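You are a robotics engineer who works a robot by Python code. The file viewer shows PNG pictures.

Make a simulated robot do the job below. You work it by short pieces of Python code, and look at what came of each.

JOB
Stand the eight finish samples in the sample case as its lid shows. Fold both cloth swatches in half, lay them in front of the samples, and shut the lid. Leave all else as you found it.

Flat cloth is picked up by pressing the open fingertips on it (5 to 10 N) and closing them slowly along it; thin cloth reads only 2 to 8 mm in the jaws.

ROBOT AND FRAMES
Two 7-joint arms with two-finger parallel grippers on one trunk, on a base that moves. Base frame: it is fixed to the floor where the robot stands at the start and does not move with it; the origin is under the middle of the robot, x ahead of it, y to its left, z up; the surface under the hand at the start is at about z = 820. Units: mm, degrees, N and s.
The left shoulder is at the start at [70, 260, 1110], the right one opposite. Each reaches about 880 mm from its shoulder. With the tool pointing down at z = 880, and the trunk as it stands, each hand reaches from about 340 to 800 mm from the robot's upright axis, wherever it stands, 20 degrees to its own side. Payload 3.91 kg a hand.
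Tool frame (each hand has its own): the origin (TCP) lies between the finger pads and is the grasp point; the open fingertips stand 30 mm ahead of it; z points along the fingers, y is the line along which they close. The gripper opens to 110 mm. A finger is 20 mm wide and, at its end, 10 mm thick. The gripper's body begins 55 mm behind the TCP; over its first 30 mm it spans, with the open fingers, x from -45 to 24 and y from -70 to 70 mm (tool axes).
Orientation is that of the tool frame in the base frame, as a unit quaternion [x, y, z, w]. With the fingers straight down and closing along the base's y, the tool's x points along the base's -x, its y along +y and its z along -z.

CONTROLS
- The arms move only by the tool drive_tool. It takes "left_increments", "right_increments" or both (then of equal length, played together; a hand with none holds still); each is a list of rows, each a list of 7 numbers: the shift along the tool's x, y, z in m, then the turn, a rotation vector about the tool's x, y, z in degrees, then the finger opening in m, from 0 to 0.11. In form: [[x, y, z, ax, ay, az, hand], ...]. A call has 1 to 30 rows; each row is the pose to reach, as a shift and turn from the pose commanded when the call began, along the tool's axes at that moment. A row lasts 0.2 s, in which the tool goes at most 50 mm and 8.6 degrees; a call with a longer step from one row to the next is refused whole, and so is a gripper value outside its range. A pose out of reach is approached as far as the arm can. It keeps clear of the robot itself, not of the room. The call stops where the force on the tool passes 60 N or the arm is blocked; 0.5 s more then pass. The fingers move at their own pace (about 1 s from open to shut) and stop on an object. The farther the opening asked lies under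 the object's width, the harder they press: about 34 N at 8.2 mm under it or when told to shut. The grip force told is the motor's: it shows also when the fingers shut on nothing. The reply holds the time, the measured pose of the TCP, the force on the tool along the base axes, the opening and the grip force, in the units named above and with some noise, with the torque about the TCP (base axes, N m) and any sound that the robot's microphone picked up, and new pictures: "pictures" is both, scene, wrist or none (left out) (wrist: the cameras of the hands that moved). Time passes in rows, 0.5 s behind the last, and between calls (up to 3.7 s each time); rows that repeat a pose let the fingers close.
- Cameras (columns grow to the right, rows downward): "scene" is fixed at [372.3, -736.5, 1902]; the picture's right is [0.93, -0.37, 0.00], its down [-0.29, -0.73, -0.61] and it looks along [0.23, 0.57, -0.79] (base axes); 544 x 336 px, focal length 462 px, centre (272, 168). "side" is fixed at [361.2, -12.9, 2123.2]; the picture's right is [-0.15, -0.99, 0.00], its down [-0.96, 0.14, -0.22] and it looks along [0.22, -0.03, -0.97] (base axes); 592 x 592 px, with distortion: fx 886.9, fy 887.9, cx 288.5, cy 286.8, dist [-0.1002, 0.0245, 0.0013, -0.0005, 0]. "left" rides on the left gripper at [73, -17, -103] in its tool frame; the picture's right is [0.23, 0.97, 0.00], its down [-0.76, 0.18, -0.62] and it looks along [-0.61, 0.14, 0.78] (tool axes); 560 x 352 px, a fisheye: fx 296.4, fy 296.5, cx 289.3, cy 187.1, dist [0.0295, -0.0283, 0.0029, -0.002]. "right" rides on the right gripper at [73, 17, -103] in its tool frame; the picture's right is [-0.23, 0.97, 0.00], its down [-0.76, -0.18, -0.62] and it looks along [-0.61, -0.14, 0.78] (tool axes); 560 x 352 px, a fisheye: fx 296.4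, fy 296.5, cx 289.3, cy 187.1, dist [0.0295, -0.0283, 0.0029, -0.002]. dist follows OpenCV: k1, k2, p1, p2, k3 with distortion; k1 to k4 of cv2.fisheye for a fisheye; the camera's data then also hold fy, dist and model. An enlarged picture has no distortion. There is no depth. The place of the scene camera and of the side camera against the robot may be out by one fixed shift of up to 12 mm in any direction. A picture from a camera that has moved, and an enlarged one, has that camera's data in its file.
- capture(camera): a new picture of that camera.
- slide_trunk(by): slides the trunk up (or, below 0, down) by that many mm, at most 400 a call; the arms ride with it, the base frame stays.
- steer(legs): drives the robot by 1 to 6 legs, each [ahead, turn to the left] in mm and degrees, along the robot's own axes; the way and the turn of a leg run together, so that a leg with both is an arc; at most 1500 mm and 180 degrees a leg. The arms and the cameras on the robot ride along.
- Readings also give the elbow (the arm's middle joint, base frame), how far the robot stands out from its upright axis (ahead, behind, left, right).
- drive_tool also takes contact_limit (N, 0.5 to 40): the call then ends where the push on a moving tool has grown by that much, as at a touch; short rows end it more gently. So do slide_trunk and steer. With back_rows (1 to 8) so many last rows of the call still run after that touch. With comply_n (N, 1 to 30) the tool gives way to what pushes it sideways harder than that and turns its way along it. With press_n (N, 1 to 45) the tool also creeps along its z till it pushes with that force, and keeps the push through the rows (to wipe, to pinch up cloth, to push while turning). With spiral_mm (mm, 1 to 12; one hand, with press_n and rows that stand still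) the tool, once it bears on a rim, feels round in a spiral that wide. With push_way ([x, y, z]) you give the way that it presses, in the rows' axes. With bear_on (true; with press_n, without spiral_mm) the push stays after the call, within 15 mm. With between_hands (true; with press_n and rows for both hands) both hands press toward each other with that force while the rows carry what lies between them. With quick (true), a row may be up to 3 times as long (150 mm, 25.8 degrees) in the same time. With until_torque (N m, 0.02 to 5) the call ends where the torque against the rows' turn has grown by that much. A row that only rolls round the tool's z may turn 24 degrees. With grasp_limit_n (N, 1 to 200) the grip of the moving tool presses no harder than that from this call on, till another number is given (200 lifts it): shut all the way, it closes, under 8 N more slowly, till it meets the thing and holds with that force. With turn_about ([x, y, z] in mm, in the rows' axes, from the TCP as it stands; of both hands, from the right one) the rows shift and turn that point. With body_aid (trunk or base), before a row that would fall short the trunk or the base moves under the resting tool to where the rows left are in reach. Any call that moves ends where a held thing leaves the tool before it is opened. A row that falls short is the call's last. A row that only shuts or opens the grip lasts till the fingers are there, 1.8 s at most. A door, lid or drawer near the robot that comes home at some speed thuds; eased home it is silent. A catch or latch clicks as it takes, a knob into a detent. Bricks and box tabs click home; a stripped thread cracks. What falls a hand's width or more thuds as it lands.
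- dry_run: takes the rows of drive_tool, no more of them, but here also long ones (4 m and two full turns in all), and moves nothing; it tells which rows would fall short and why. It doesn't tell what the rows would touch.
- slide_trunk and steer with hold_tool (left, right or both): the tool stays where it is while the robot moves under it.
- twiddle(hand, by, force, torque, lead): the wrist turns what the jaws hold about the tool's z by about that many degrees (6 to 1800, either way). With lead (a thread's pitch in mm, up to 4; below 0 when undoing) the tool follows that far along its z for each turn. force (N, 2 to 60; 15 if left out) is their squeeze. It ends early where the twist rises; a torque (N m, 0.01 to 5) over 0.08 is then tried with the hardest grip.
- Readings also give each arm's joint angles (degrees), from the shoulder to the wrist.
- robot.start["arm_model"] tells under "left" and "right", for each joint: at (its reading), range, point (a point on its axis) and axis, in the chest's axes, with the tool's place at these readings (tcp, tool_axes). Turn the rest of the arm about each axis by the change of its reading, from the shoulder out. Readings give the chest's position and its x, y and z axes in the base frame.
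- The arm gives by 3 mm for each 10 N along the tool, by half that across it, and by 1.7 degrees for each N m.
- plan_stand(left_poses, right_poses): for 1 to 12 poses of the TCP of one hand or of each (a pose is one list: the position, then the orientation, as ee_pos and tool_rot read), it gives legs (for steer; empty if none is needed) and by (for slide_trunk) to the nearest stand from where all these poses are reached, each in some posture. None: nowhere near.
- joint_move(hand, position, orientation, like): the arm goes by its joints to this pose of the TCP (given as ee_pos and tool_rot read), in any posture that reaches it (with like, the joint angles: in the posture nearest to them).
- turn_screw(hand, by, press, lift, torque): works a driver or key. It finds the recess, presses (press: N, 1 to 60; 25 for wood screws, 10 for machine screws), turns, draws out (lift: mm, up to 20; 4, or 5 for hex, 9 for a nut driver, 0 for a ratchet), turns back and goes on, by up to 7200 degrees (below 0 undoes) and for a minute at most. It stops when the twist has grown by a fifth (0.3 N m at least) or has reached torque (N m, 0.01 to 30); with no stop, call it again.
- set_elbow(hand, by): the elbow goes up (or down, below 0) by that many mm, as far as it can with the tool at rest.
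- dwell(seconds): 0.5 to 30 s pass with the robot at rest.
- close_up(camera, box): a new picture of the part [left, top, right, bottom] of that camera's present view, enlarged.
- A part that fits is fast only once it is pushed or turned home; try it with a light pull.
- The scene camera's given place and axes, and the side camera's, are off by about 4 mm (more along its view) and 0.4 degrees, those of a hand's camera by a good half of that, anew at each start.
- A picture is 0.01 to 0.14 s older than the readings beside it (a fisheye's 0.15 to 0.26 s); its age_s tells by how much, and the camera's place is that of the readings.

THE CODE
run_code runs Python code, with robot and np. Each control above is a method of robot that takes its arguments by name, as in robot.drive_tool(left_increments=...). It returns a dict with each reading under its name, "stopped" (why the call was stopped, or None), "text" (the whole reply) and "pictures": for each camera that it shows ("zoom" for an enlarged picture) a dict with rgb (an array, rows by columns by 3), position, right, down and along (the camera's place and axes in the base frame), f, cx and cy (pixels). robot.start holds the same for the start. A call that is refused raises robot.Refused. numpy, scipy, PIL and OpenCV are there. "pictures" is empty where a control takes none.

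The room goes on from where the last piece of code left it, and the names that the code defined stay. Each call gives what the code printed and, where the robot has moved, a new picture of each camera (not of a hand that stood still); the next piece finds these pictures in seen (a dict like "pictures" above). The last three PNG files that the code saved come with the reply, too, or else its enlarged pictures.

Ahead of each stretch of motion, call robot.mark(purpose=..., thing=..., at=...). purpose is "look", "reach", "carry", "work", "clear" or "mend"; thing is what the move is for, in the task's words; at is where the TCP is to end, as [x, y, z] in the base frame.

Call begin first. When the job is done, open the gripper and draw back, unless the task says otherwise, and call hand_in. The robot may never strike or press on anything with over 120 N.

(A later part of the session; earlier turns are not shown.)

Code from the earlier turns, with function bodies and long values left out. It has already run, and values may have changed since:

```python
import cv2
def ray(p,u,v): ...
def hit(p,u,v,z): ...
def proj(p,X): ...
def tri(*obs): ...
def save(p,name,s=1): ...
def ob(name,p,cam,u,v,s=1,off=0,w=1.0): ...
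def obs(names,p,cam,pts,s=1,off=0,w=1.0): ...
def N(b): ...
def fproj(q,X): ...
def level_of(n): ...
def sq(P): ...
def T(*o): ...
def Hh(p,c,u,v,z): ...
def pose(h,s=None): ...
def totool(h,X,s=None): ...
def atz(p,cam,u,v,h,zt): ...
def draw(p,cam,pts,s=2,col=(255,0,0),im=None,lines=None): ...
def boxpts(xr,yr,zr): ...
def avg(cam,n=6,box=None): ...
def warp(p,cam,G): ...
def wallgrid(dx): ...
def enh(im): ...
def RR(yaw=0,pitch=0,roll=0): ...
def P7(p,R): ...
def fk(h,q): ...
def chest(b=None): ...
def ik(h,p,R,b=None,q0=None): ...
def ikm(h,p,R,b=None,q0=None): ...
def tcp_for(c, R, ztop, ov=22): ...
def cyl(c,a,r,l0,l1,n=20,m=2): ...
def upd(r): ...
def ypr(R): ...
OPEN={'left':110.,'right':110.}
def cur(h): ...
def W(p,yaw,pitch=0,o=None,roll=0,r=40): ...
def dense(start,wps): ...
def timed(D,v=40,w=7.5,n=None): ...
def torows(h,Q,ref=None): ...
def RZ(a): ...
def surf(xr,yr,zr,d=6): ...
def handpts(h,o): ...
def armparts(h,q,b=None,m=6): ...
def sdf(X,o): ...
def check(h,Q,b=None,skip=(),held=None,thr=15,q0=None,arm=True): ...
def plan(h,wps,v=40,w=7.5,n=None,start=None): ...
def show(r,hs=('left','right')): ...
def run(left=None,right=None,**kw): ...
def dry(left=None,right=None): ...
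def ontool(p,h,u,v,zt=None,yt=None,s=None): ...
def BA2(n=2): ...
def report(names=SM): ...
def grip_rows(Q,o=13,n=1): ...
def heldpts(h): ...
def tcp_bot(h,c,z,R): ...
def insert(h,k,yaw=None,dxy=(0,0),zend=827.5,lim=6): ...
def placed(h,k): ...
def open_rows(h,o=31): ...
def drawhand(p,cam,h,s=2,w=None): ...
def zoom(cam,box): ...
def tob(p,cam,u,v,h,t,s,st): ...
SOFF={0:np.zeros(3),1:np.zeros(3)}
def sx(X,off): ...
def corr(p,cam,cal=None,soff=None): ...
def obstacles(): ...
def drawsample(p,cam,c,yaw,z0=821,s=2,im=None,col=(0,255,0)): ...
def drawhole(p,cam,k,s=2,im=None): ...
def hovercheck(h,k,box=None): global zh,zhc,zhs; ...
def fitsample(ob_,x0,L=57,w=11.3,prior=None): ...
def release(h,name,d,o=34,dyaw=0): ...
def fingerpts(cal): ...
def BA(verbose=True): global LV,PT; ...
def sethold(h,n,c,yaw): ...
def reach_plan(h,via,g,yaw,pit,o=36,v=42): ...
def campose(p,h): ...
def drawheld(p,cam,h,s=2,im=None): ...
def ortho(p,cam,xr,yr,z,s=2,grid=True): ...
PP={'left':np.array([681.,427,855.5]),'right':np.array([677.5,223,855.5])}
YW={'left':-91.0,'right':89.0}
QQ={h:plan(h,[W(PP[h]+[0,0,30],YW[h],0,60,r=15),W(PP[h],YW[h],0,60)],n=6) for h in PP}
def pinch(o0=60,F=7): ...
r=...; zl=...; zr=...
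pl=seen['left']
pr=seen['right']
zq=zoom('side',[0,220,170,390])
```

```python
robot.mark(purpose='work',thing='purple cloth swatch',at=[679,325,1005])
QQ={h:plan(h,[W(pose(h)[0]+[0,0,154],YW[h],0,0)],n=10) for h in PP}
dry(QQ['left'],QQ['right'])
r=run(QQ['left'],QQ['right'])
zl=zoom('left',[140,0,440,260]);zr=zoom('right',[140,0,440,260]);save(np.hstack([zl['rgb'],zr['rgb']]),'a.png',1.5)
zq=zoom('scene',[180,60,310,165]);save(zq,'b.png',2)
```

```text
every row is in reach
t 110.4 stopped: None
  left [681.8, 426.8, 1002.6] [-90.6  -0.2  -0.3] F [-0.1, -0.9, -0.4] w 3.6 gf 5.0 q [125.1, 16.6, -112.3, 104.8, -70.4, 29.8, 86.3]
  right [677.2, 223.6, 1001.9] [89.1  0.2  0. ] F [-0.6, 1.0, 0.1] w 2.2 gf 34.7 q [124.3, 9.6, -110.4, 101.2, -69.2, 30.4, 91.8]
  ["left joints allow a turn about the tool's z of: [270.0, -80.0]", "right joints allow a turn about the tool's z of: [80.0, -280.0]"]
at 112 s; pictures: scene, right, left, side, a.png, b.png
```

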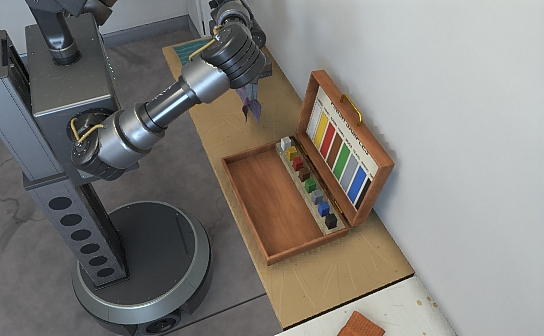

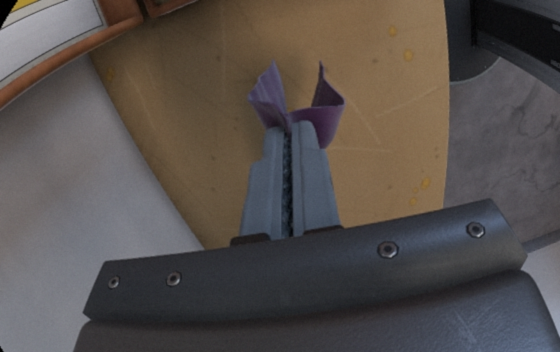

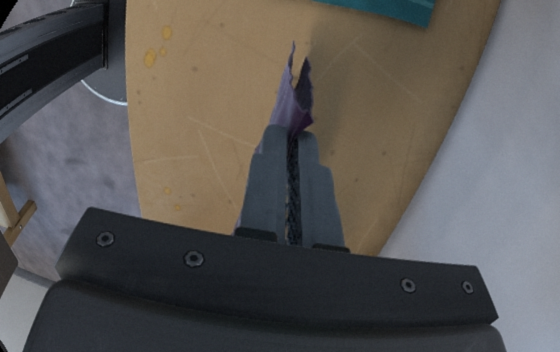

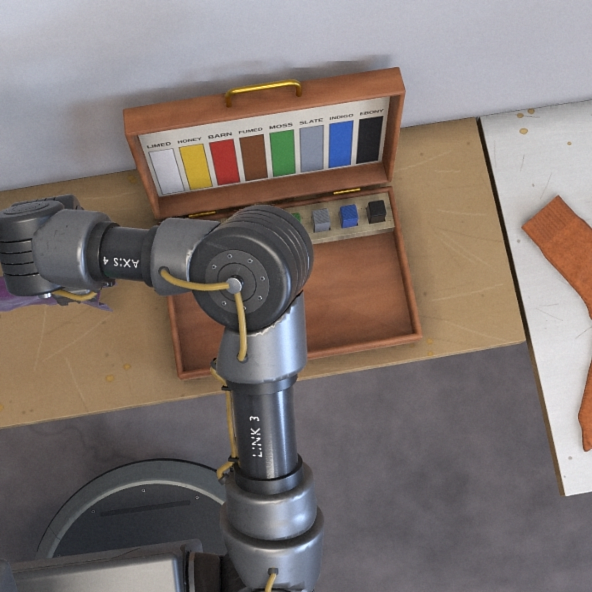

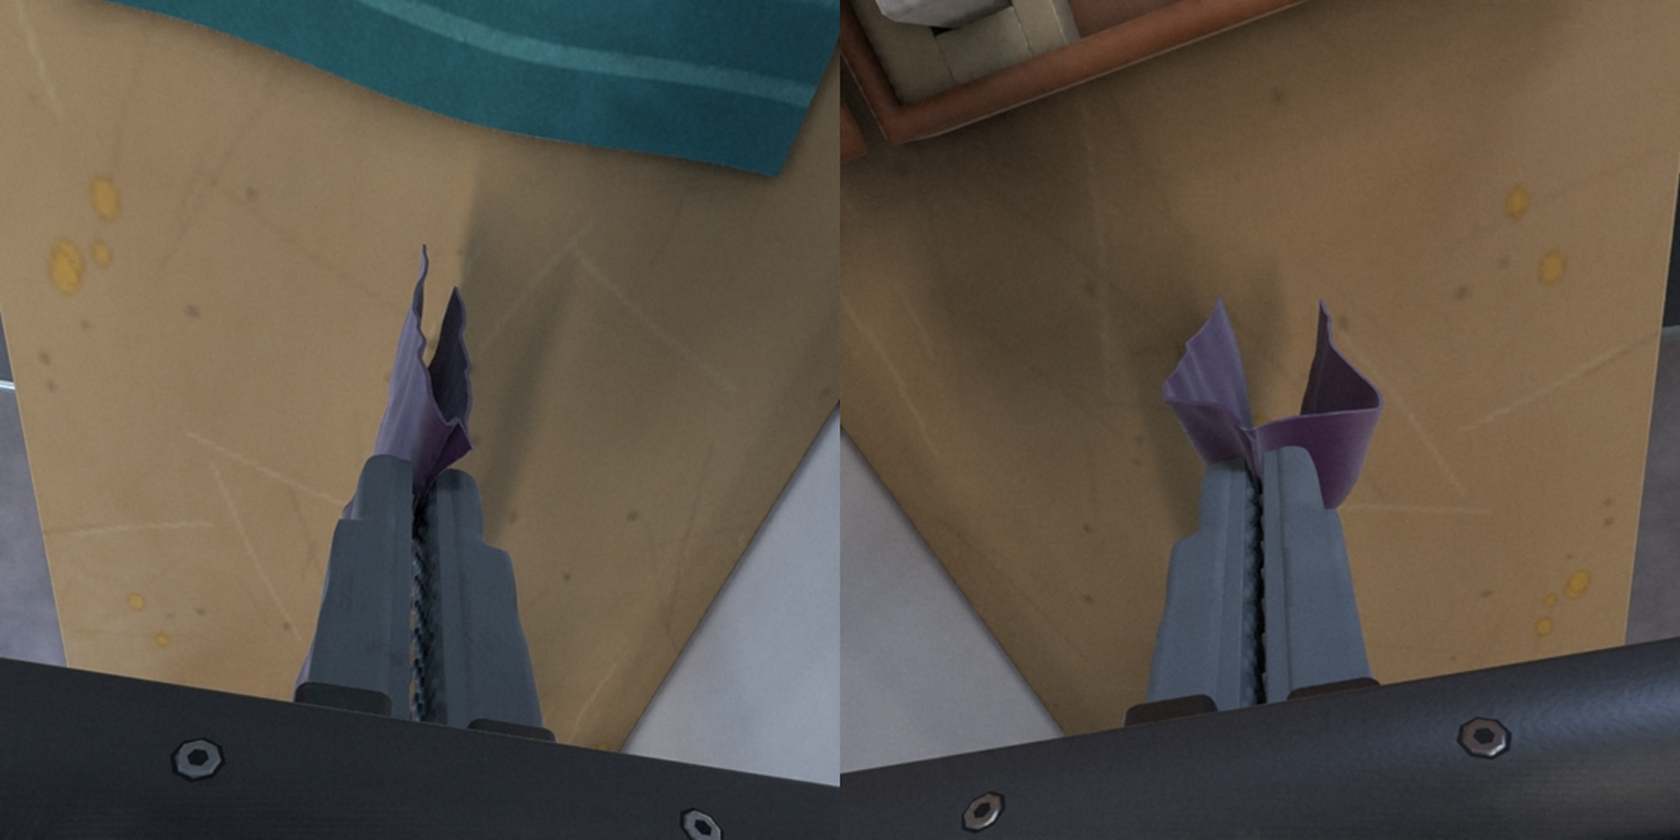

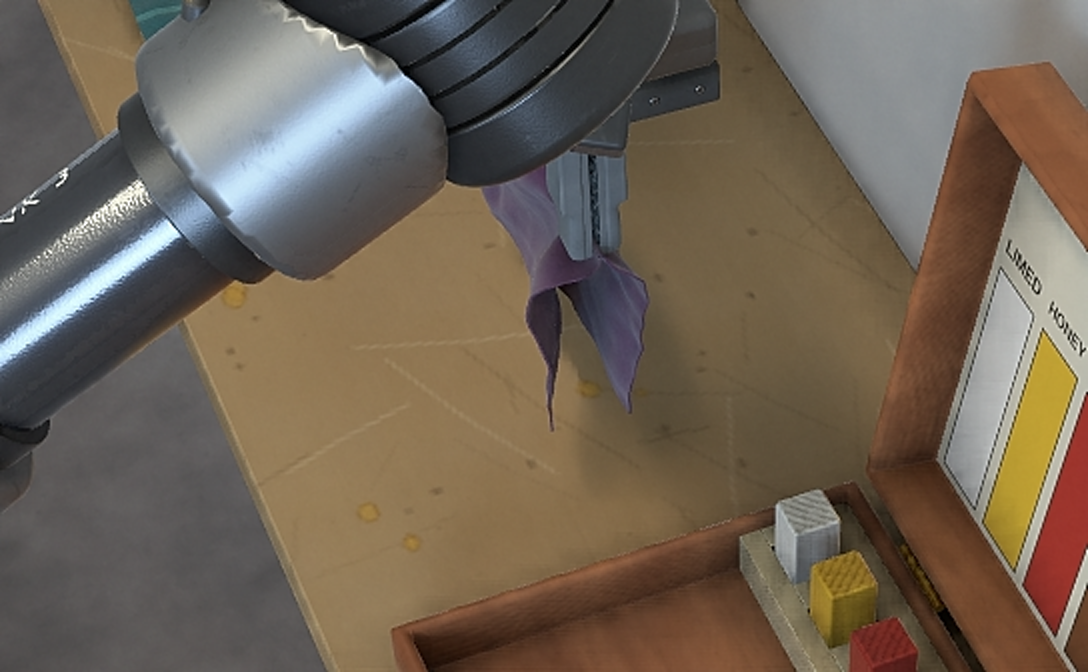

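```python
print(T((zr,'right',380/1.5,298/1.5),(zq,'scene',630/2,412/2)),T((zr,'right',482/1.5,299/1.5),(zq,'scene',552/2,432/2)))
def pair(cx,cy,z,ang,sep,o=0):
    d=RZ(ang)@[0,sep/2,0];c=np.array([cx,cy,z])
    return {'left':(c+d,ang-90,o),'right':(c-d,ang+90,o)}
def pairplan(ws,v=30,n=None):
    D={h:dense(cur(h),[W(w[h][0],w[h][1],0,w[h][2],r=r_) for w,r_ in ws]) for h in('left','right')}
    # one common clock for both hands
    ds=np.maximum(*[np.maximum(np.linalg.norm(np.diff(D[h][:,:3],axis=0),axis=1)/v,np.abs(np.diff(D[h][:,3]))/6) for h in D])+1e-6
    s=np.concatenate([[0],np.cumsum(ds)]);n=n or int(np.ceil(s[-1]+1.5))
    k=np.arange(n);vel=np.minimum(1,np.minimum((k+1)/2.6,(n-k)/3.0));c=np.cumsum(vel)/vel.sum()*s[-1]
    return {h:np.stack([np.interp(c,s,D[h][:,j]) for j in range(7)],1) for h in D}
for hd in(-20,-24):
  for x,z in[(525,982),(590,972),(645,930),(686,868)]:
    w=pair(x,-43,z,1.2,203);print(hd,x,[ikm(h,w[h][0],RR(w[h][1],0),(186,301,hd))[1:] for h in w])
```

```text
(array([686.8, 203.6, 877.1]), [0.6, 0.6]) (array([652.6, 216.7, 863.4]), [2.0, 2.0])
-20 525 [(7, 2), (17, 5)]
-20 590 [(8, 2), (18, 5)]
-20 645 [(9, 2), (19, 5)]
-20 686 [(8, 2), (20, 5)]
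-24 525 [(11, 2), (19, 5)]
-24 590 [(13, 2), (19, 3)]
-24 645 [(14, 2), (19, 3)]
-24 686 [(14, 2), (20, 3)]
at 112 s; pictures: none, as the robot has not moved
```

```python
robot.mark(purpose='carry',thing='purple cloth swatch',at=[686,-43,868])
r=upd(robot.steer(legs=[[0,-23]]));show(r);print(r['robot x, y, heading'])
sep=float(np.linalg.norm(pose('left')[0]-pose('right')[0]));print(sep)
QQ=pairplan([(pair(565,60,1000,-10,sep+2),60),(pair(528,-43,985,1.2,sep+1),0)],v=30)
for h in QQ: check(h,QQ[h],thr=30)
t=robot.dry_run(left_increments=torows('left',QQ['left']),right_increments=torows('right',QQ['right']))['text'];print(t,np.linalg.norm(QQ['left'][:,:3]-QQ['right'][:,:3],axis=1).round(1))
if t.startswith('every row'):
    r=run(QQ['left'],QQ['right'])
    zl=zoom('left',[140,0,440,260]);zr=zoom('right',[140,0,440,260]);save(np.hstack([zl['rgb'],zr['rgb']]),'a.png',1.5)
    zq=zoom('scene',[190,110,360,280]);save(zq,'b.png',2)
```

```text
t 113.5 stopped: None
  left [692.8, 224.2, 1001.9] [-113.6   -0.1   -0.4] F [-0.3, -0.9, -0.2] w 3.6 gf 5.1 q [125.0, 16.5, -112.3, 104.6, -70.5, 29.9, 86.2]
  right [609.5, 38.8, 1001.1] [66.2  0.1  0.1] F [0.3, 0.6, 0.1] w 2.2 gf 33.9 q [124.2, 9.5, -110.4, 101.0, -69.3, 30.4, 91.6]
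[181.9, 302.5, -23.3]
203.2552336349546
left rows 10 joint margin (10, 2, 9) near: {}
right rows 10 joint margin (19, 5, 8) near: {}
every row is in reach [200.9 196.7 192.  196.9 202.1 206.2 209.3 206.7 205.  204.3]
t 116.5 stopped: None
  left [524.3, 58.0, 985.2] [-88.9  -0.2   0. ] F [0.4, -1.1, -0.3] w 3.6 gf 5.1 q [121.3, -12.1, -99.2, 94.8, -71.0, 29.1, 133.6]
  right [529.2, -146.0, 984.8] [90.9  0.3 -0. ] F [-0.9, 1.7, 0.4] w 2.2 gf 33.8 q [128.1, 35.1, -121.4, 111.5, -71.5, 25.7, 47.9]
  ["left joints allow a turn about the tool's z of: [160.0, -40.0]", "right joints allow a turn about the tool's z of: [120.0, -220.0]"]
at 117 s; pictures: scene, right, left, side, a.png, b.png
```

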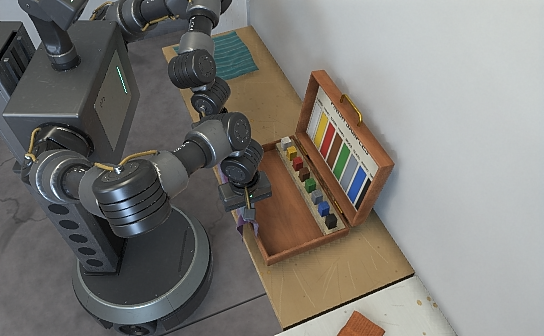

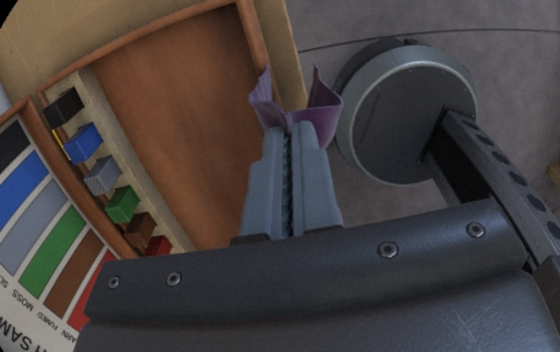

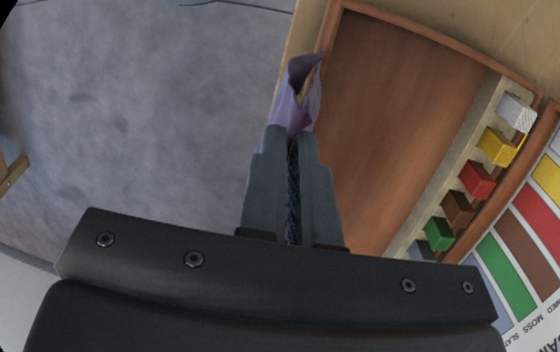

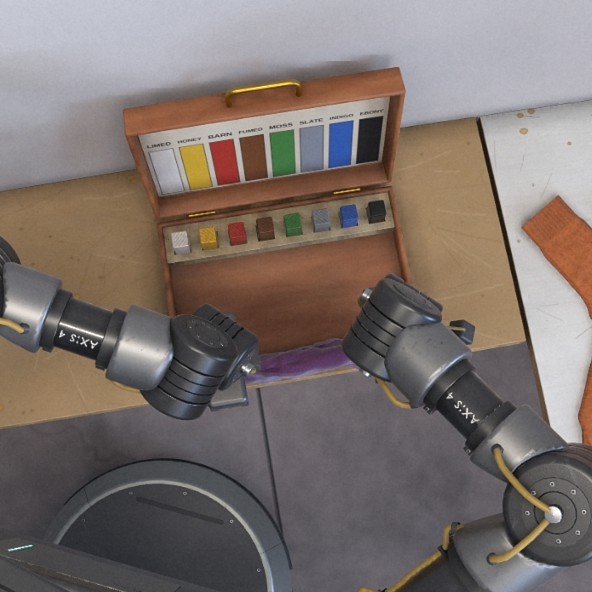

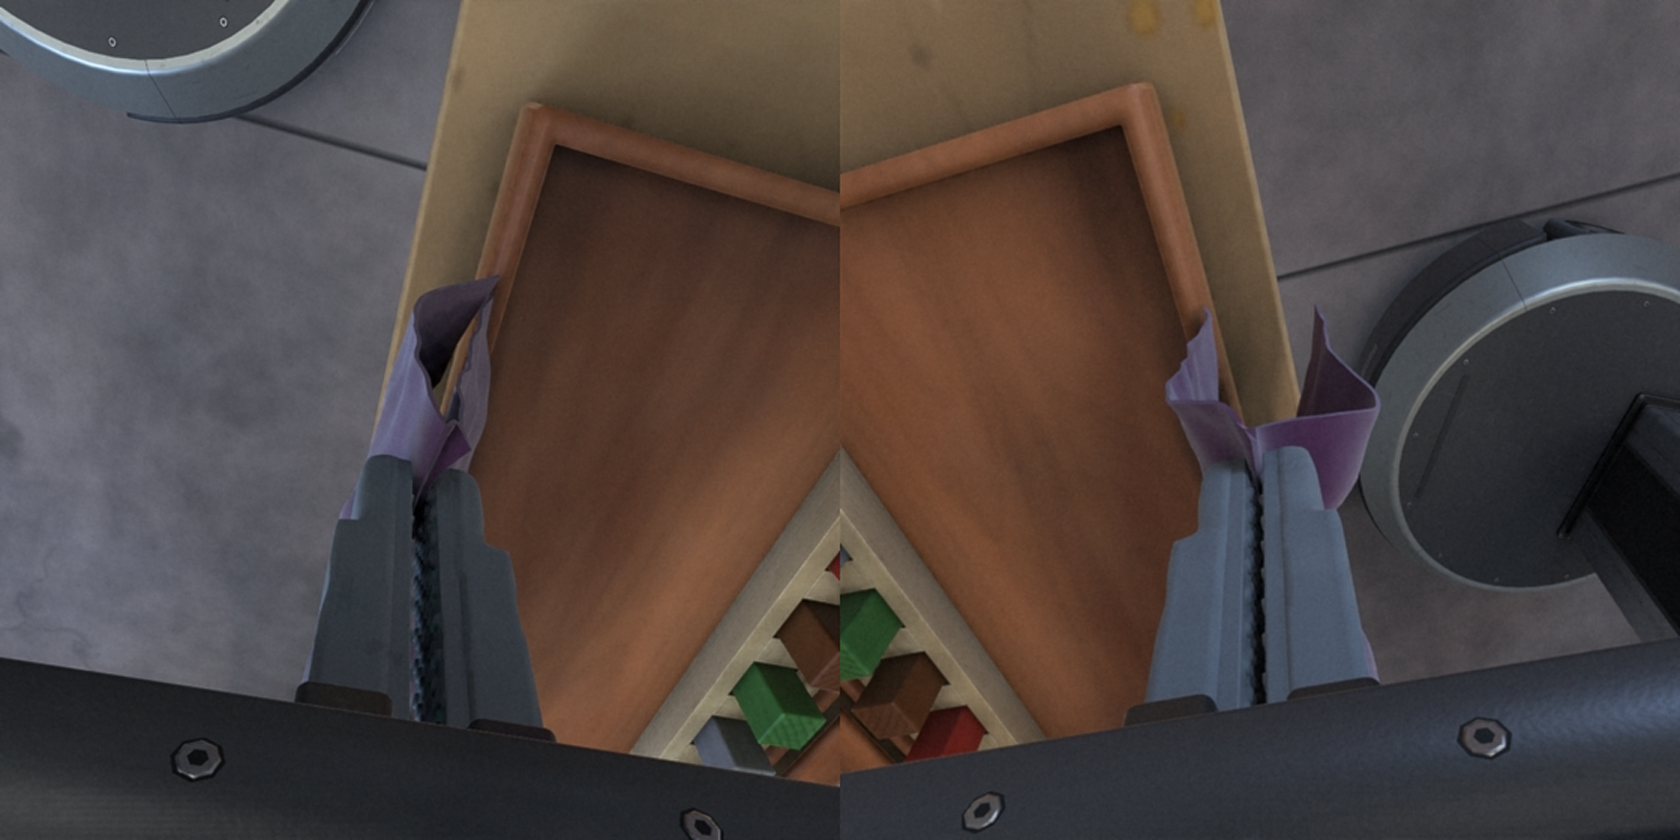

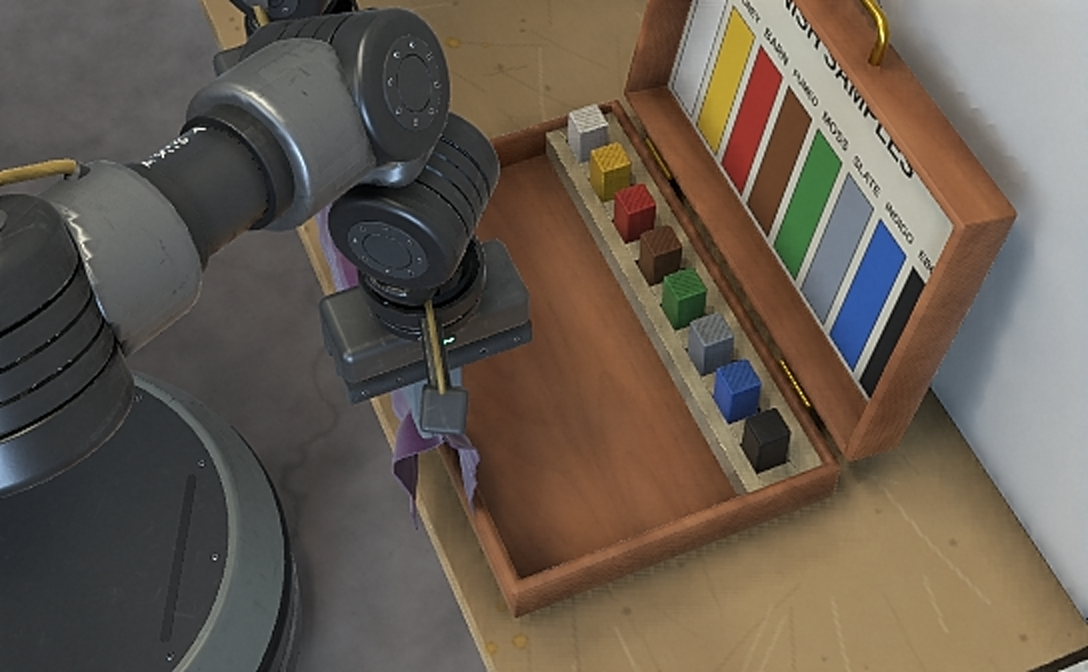

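```python
zq2=zoom('side',[220,300,380,420]);zq3=zoom('scene',[215,170,295,260]);zl2=zoom('left',[250,30,350,140])
save(zq2,'a.png',1.5);save(zq3,'b.png',2);save(zl2,'c.png',1.5)
print(T((zr,'right',(1207-840)/1.5,308/1.5),(zq,'scene',473/2,506/2)),T((zr,'right',(1317-840)/1.5,305/1.5),(zq,'scene',416/2,529/2)))
print([Hh(zl,'left',500/1.5,275/1.5,z) for z in(845,857,865)])
```

```text
(array([ 542.4, -168.2,  880.7]), [0.3, 0.3]) (array([ 508.2, -152.2,  846.8]), [0.4, 0.4])
[array([548.9,  87.2, 845. ]), array([546.8,  89.4, 857. ]), array([545.5,  90.9, 865. ])]
at 117 s; pictures: a.png, b.png, c.png
```

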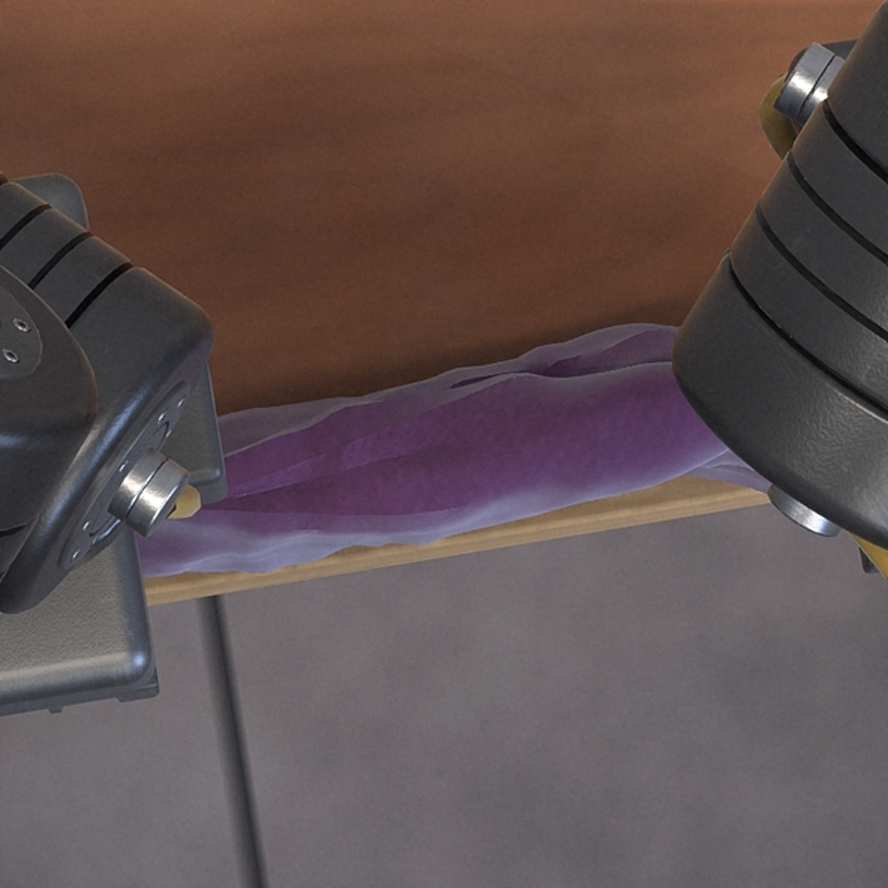

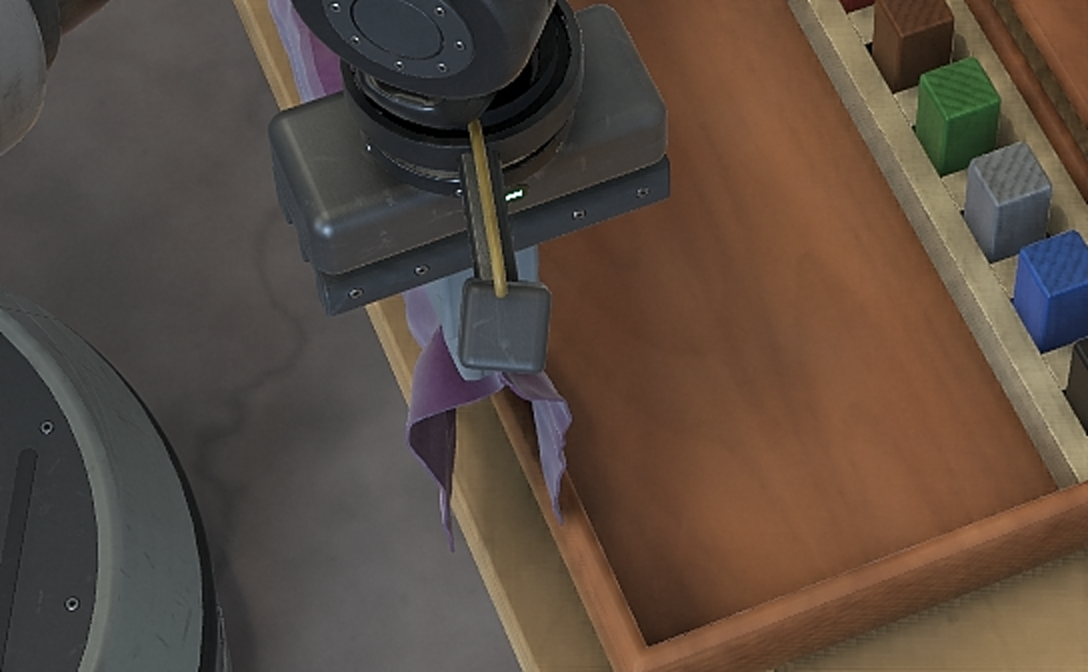

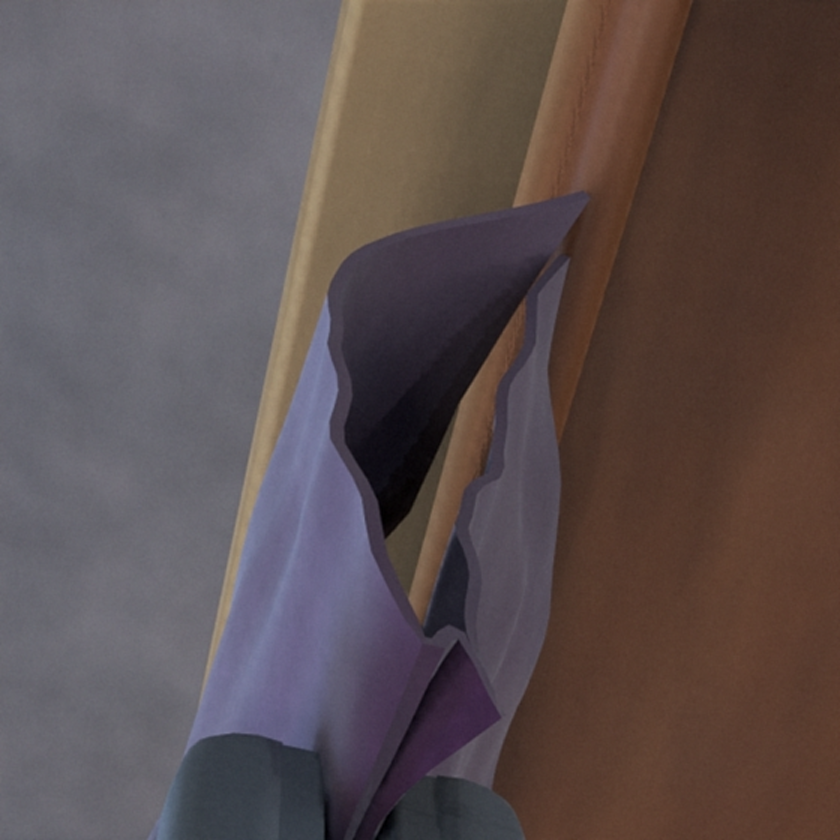

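```python
def paircur():
    a,b=pose('left')[0],pose('right')[0];d=a-b
    return np.array([*(a+b)/2,np.degrees(np.arctan2(-d[0],d[1])),0,0,np.hypot(d[0],d[1])])
def PW(x,y,z,ang,sep,r=30): return (np.array([x,y,z,ang,0,0,sep],float),r)
def pairplan(ws,v=30,n=None,o=0):
    Cq=timed(dense(paircur(),ws),v,5,n);out={}
    for h,s in(('left',1),('right',-1)):
        out[h]=np.array([[*(c[:3]+RZ(c[3])@[0,s*c[6]/2,0]),c[3]-s*90,0,0,o] for c in Cq])
    return out
def pairrun(QQ,thr=12,**kw):
    for h in QQ: check(h,QQ[h],thr=thr)
    t=robot.dry_run(left_increments=torows('left',QQ['left']),right_increments=torows('right',QQ['right']))['text']
    if not t.startswith('every row'): print(t);return None
    return run(QQ['left'],QQ['right'],**kw)
def clothpics(box=[200,120,340,280]):
    global zl,zr,zq,zq2
    zl=zoom('left',[100,0,460,260]);zr=zoom('right',[100,0,460,260]);save(np.hstack([zl['rgb'],zr['rgb']]),'a.png',1.5)
    zq=zoom('scene',box);save(zq,'b.png',2);zq2=zoom('side',[160,200,430,400]);save(zq2,'c.png',1.5)
print(paircur())
QQ=pairplan([PW(502,-44,980,1.2,204,12),PW(512,-44,968,1.2,204,12),PW(585,-43.5,962,1.2,204,30),PW(612,-43,944,1.2,204)],v=13)
r=pairrun(QQ);clothpics()
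```

```text
[526.75       -44.         985.           1.37595758   0.           0.         204.05883955]
left rows 13 joint margin (9, 2, 1) near: {}
right rows 13 joint margin (18, 5, 1) near: {}
t 120.1 stopped: None
  left [610.6, 59.1, 943.6] [-89.   -0.1  -0.1] F [0.0, -1.3, -0.2] w 3.6 gf 5.0 q [116.5, -9.3, -109.5, 85.9, -67.9, 27.8, 120.3]
  right [614.5, -144.5, 943.9] [91.6 -0.5 -0.2] F [-0.3, 1.2, 0.2] w 2.2 gf 33.8 q [119.4, 24.2, -124.1, 92.6, -68.0, 25.2, 40.5]
  ["left joints allow a turn about the tool's z of: [170.0, -50.0]", "right joints allow a turn about the tool's z of: [130.0, -220.0]"]
at 120 s; pictures: scene, right, left, side, a.png, b.png, c.png
```

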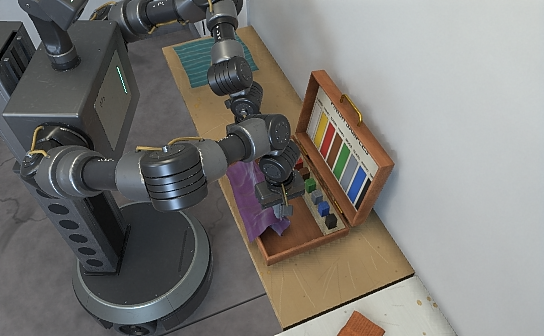

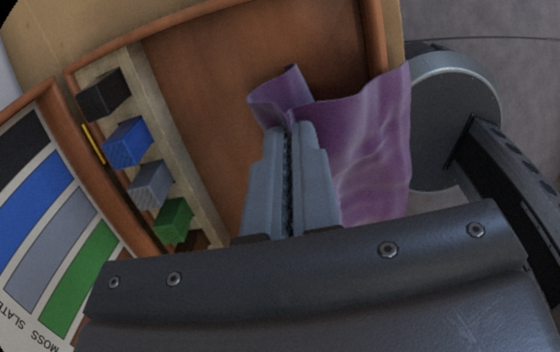

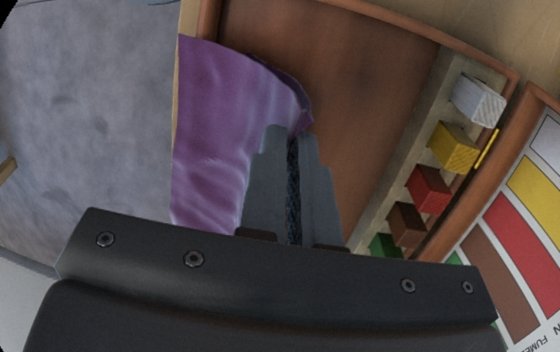

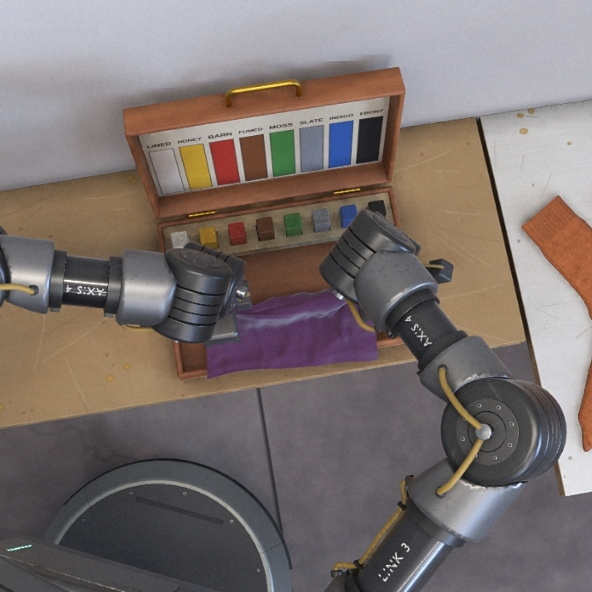

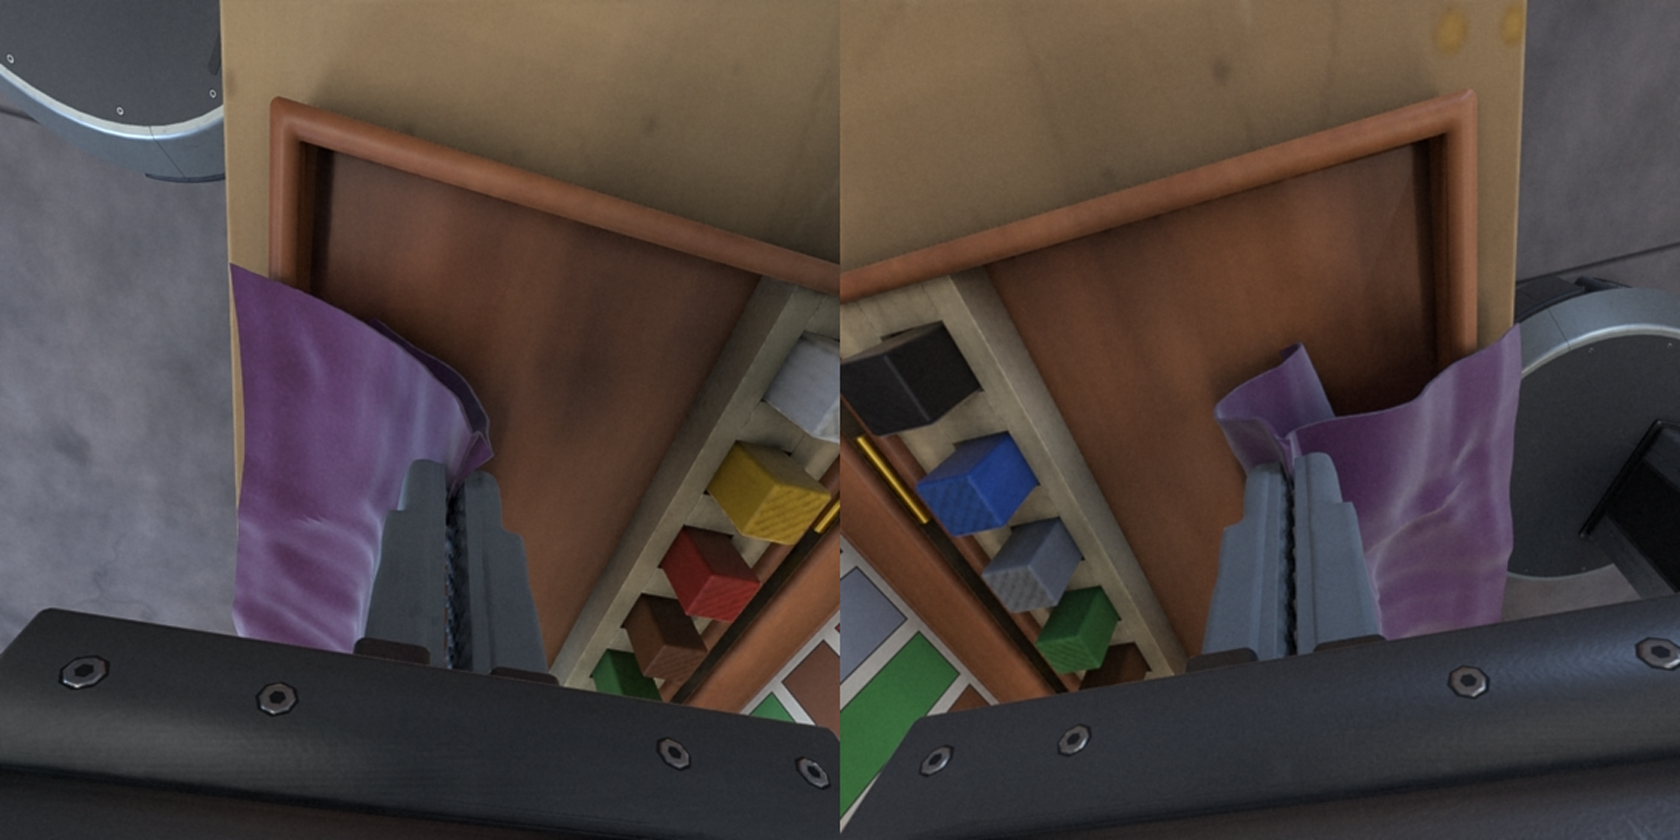

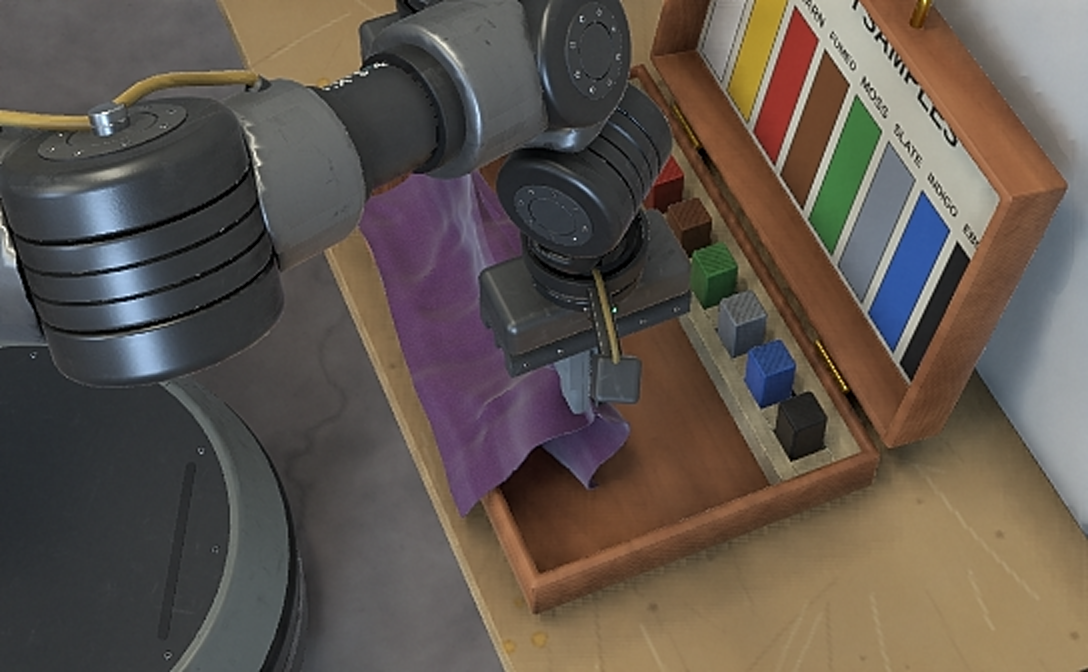

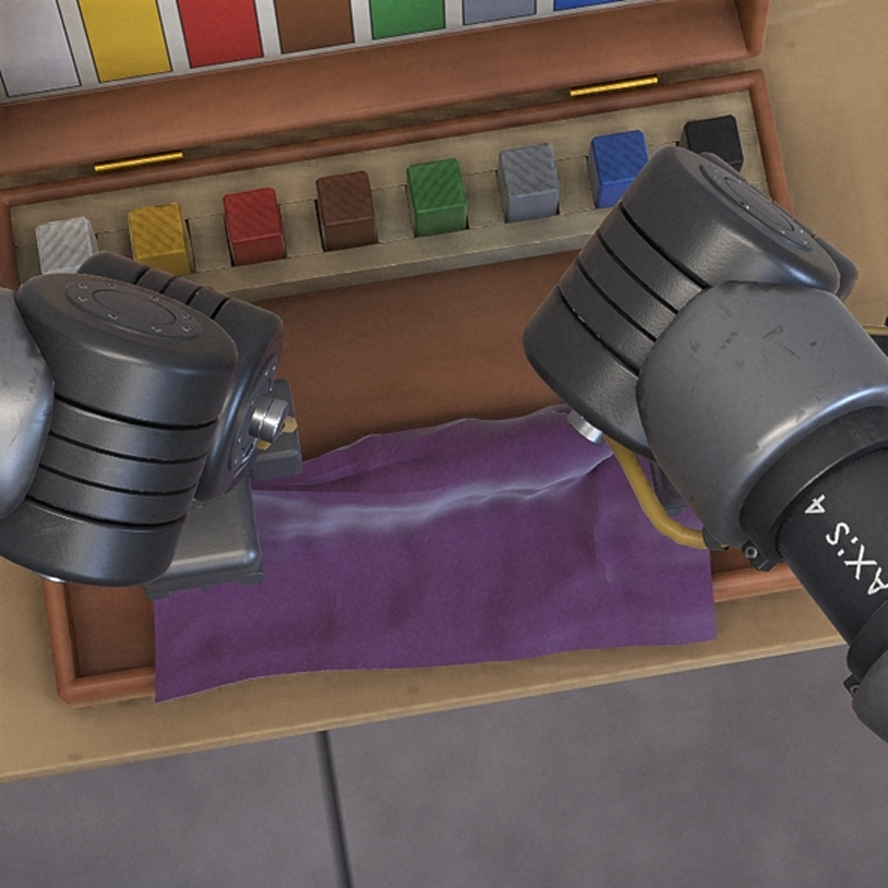

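```python
print(T((zr,'right',(1302-840)/1.5,343/1.5),(zq,'scene',594/2,490/2)),T((zr,'right',(1520-840)/1.5,322/1.5),(zq,'scene',465/2,516/2)),T((zr,'right',(1215-840)/1.5,412/1.5),(zq,'scene',630/2,425/2)))
QQ=pairplan([PW(668,-42.5,932,1.2,205,35),PW(692,-42,886,1.2,205)],v=12)
r=pairrun(QQ);clothpics()
```

```text
(array([ 609.9, -166.2,  841.8]), [2.0, 2.0]) (array([ 529.4, -157.5,  846.9]), [0.1, 0.1]) (array([ 633.9, -167.9,  905.8]), [0.0, 0.0])
left rows 11 joint margin (13, 2, 0) near: {}
right rows 11 joint margin (19, 3, 1) near: {}
t 122.7 stopped: None
  left [690.2, 60.2, 885.7] [-88.5  -0.    0. ] F [0.1, -1.8, -0.1] w 3.6 gf 5.5 q [109.9, -9.4, -119.8, 72.7, -63.6, 28.4, 108.3]
  right [693.9, -144.4, 885.7] [91.   0.2  0.1] F [-0.5, 1.7, 0.4] w 2.2 gf 34.1 q [109.1, 12.6, -128.1, 68.0, -64.9, 29.9, 31.5]
  ["left joints allow a turn about the tool's z of: [300.0, -70.0]", "right joints allow a turn about the tool's z of: [150.0, -210.0]"]
at 123 s; pictures: scene, right, left, side, a.png, b.png, c.png
```

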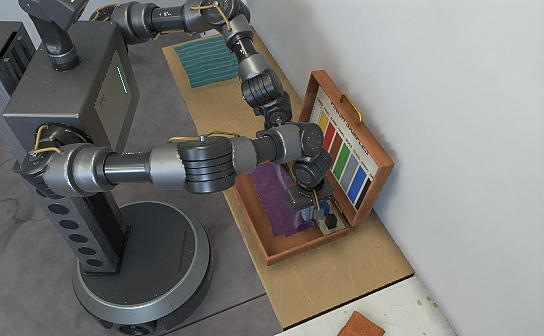

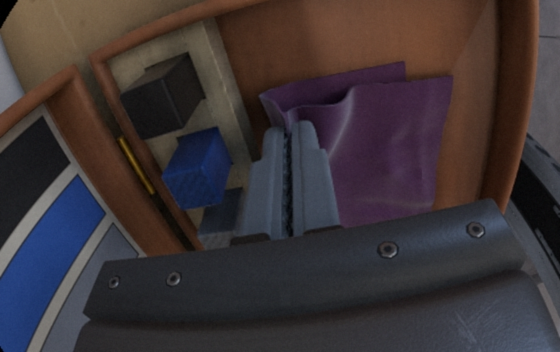

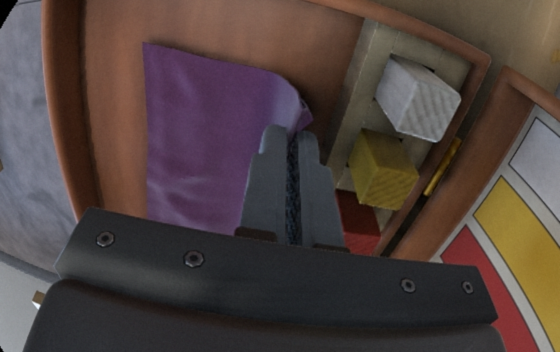

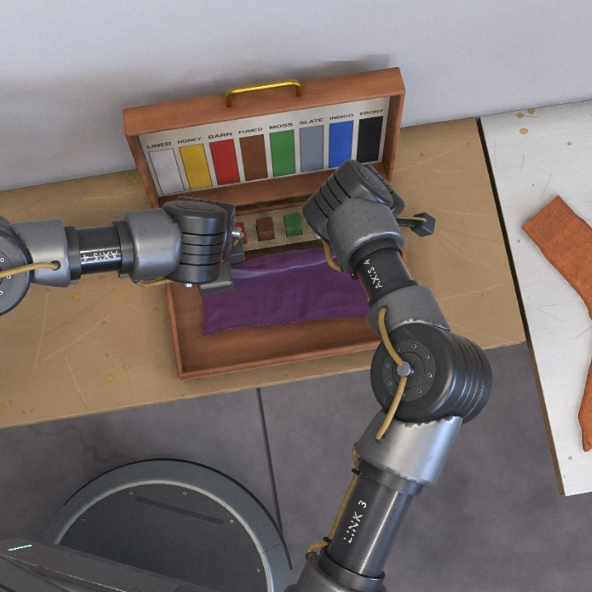

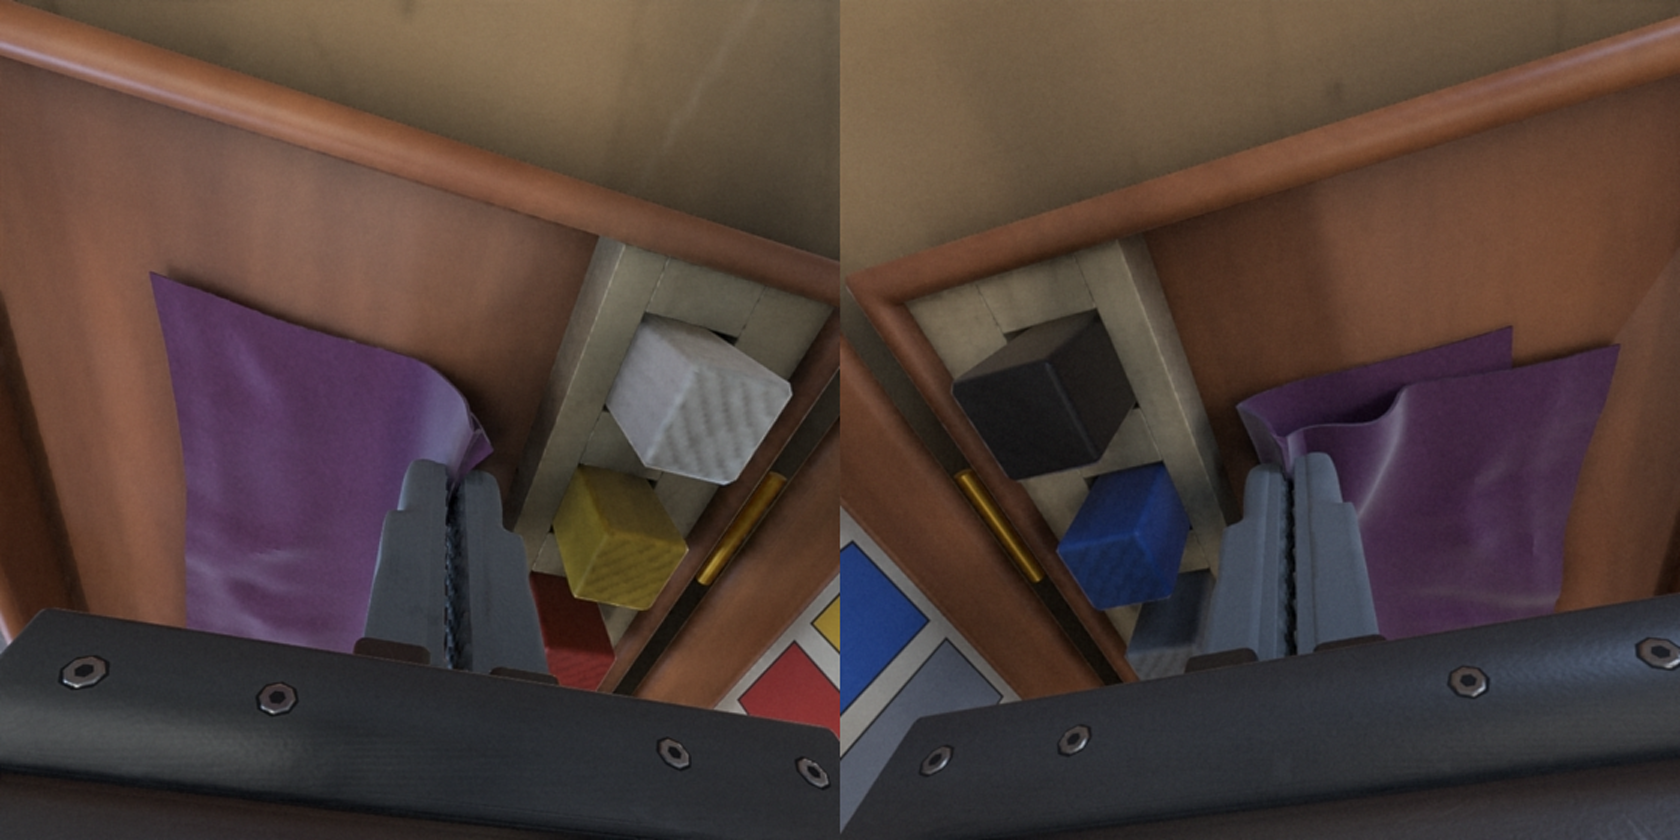

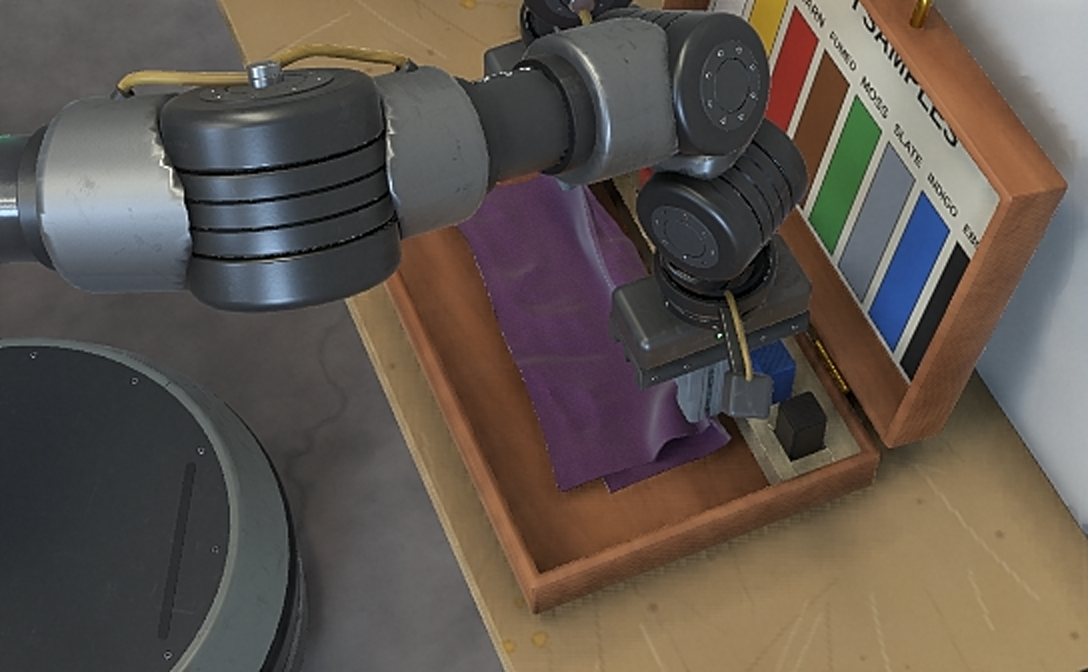

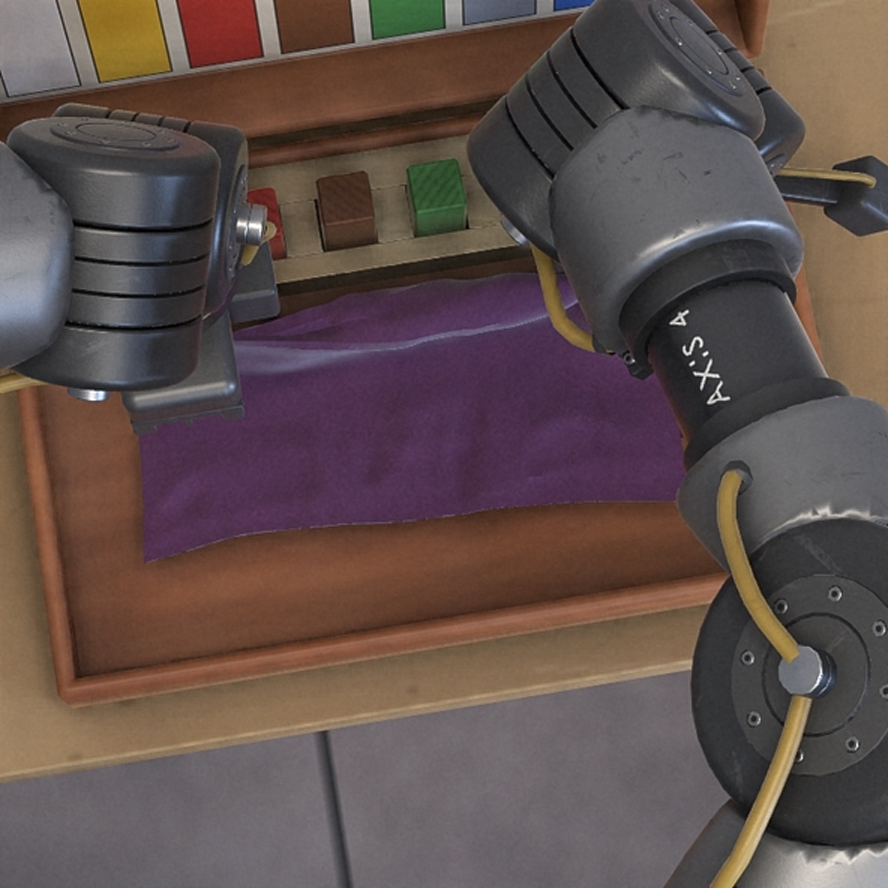

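```python
print('R top',Hh(zr,'right',780/1.5,345/1.5,832),'R bottom',Hh(zr,'right',671/1.5,325/1.5,830.5),'bulge',T((zr,'right',397/1.5,405/1.5),(zq,'scene',732/2,440/2)))
print('L top',Hh(zl,'left',150/1.5,271/1.5,832),Hh(zq2,'side',145/1.5,563/1.5,832))
zl2=zoom('left',[230,50,350,170]);zr2=zoom('right',[240,50,380,170]);save(np.hstack([zl2['rgb'],zr2['rgb']]),'a.png',1.5)
save(np.hstack([ortho(seen['left'],'left',(540,740),(-20,150),831,3),ortho(seen['right'],'right',(540,740),(-230,-60),831,3)]),'b.png',1.3)
```

```text
R top [ 595.  -156.2  832. ] R bottom [ 625.9 -168.1  830.5] bulge (array([ 707.6, -165.6,  839.8]), [0.0, 0.0])
L top [602.4  91.6 832. ] [600.5  93.1 832. ]
at 123 s; pictures: a.png, b.png
```

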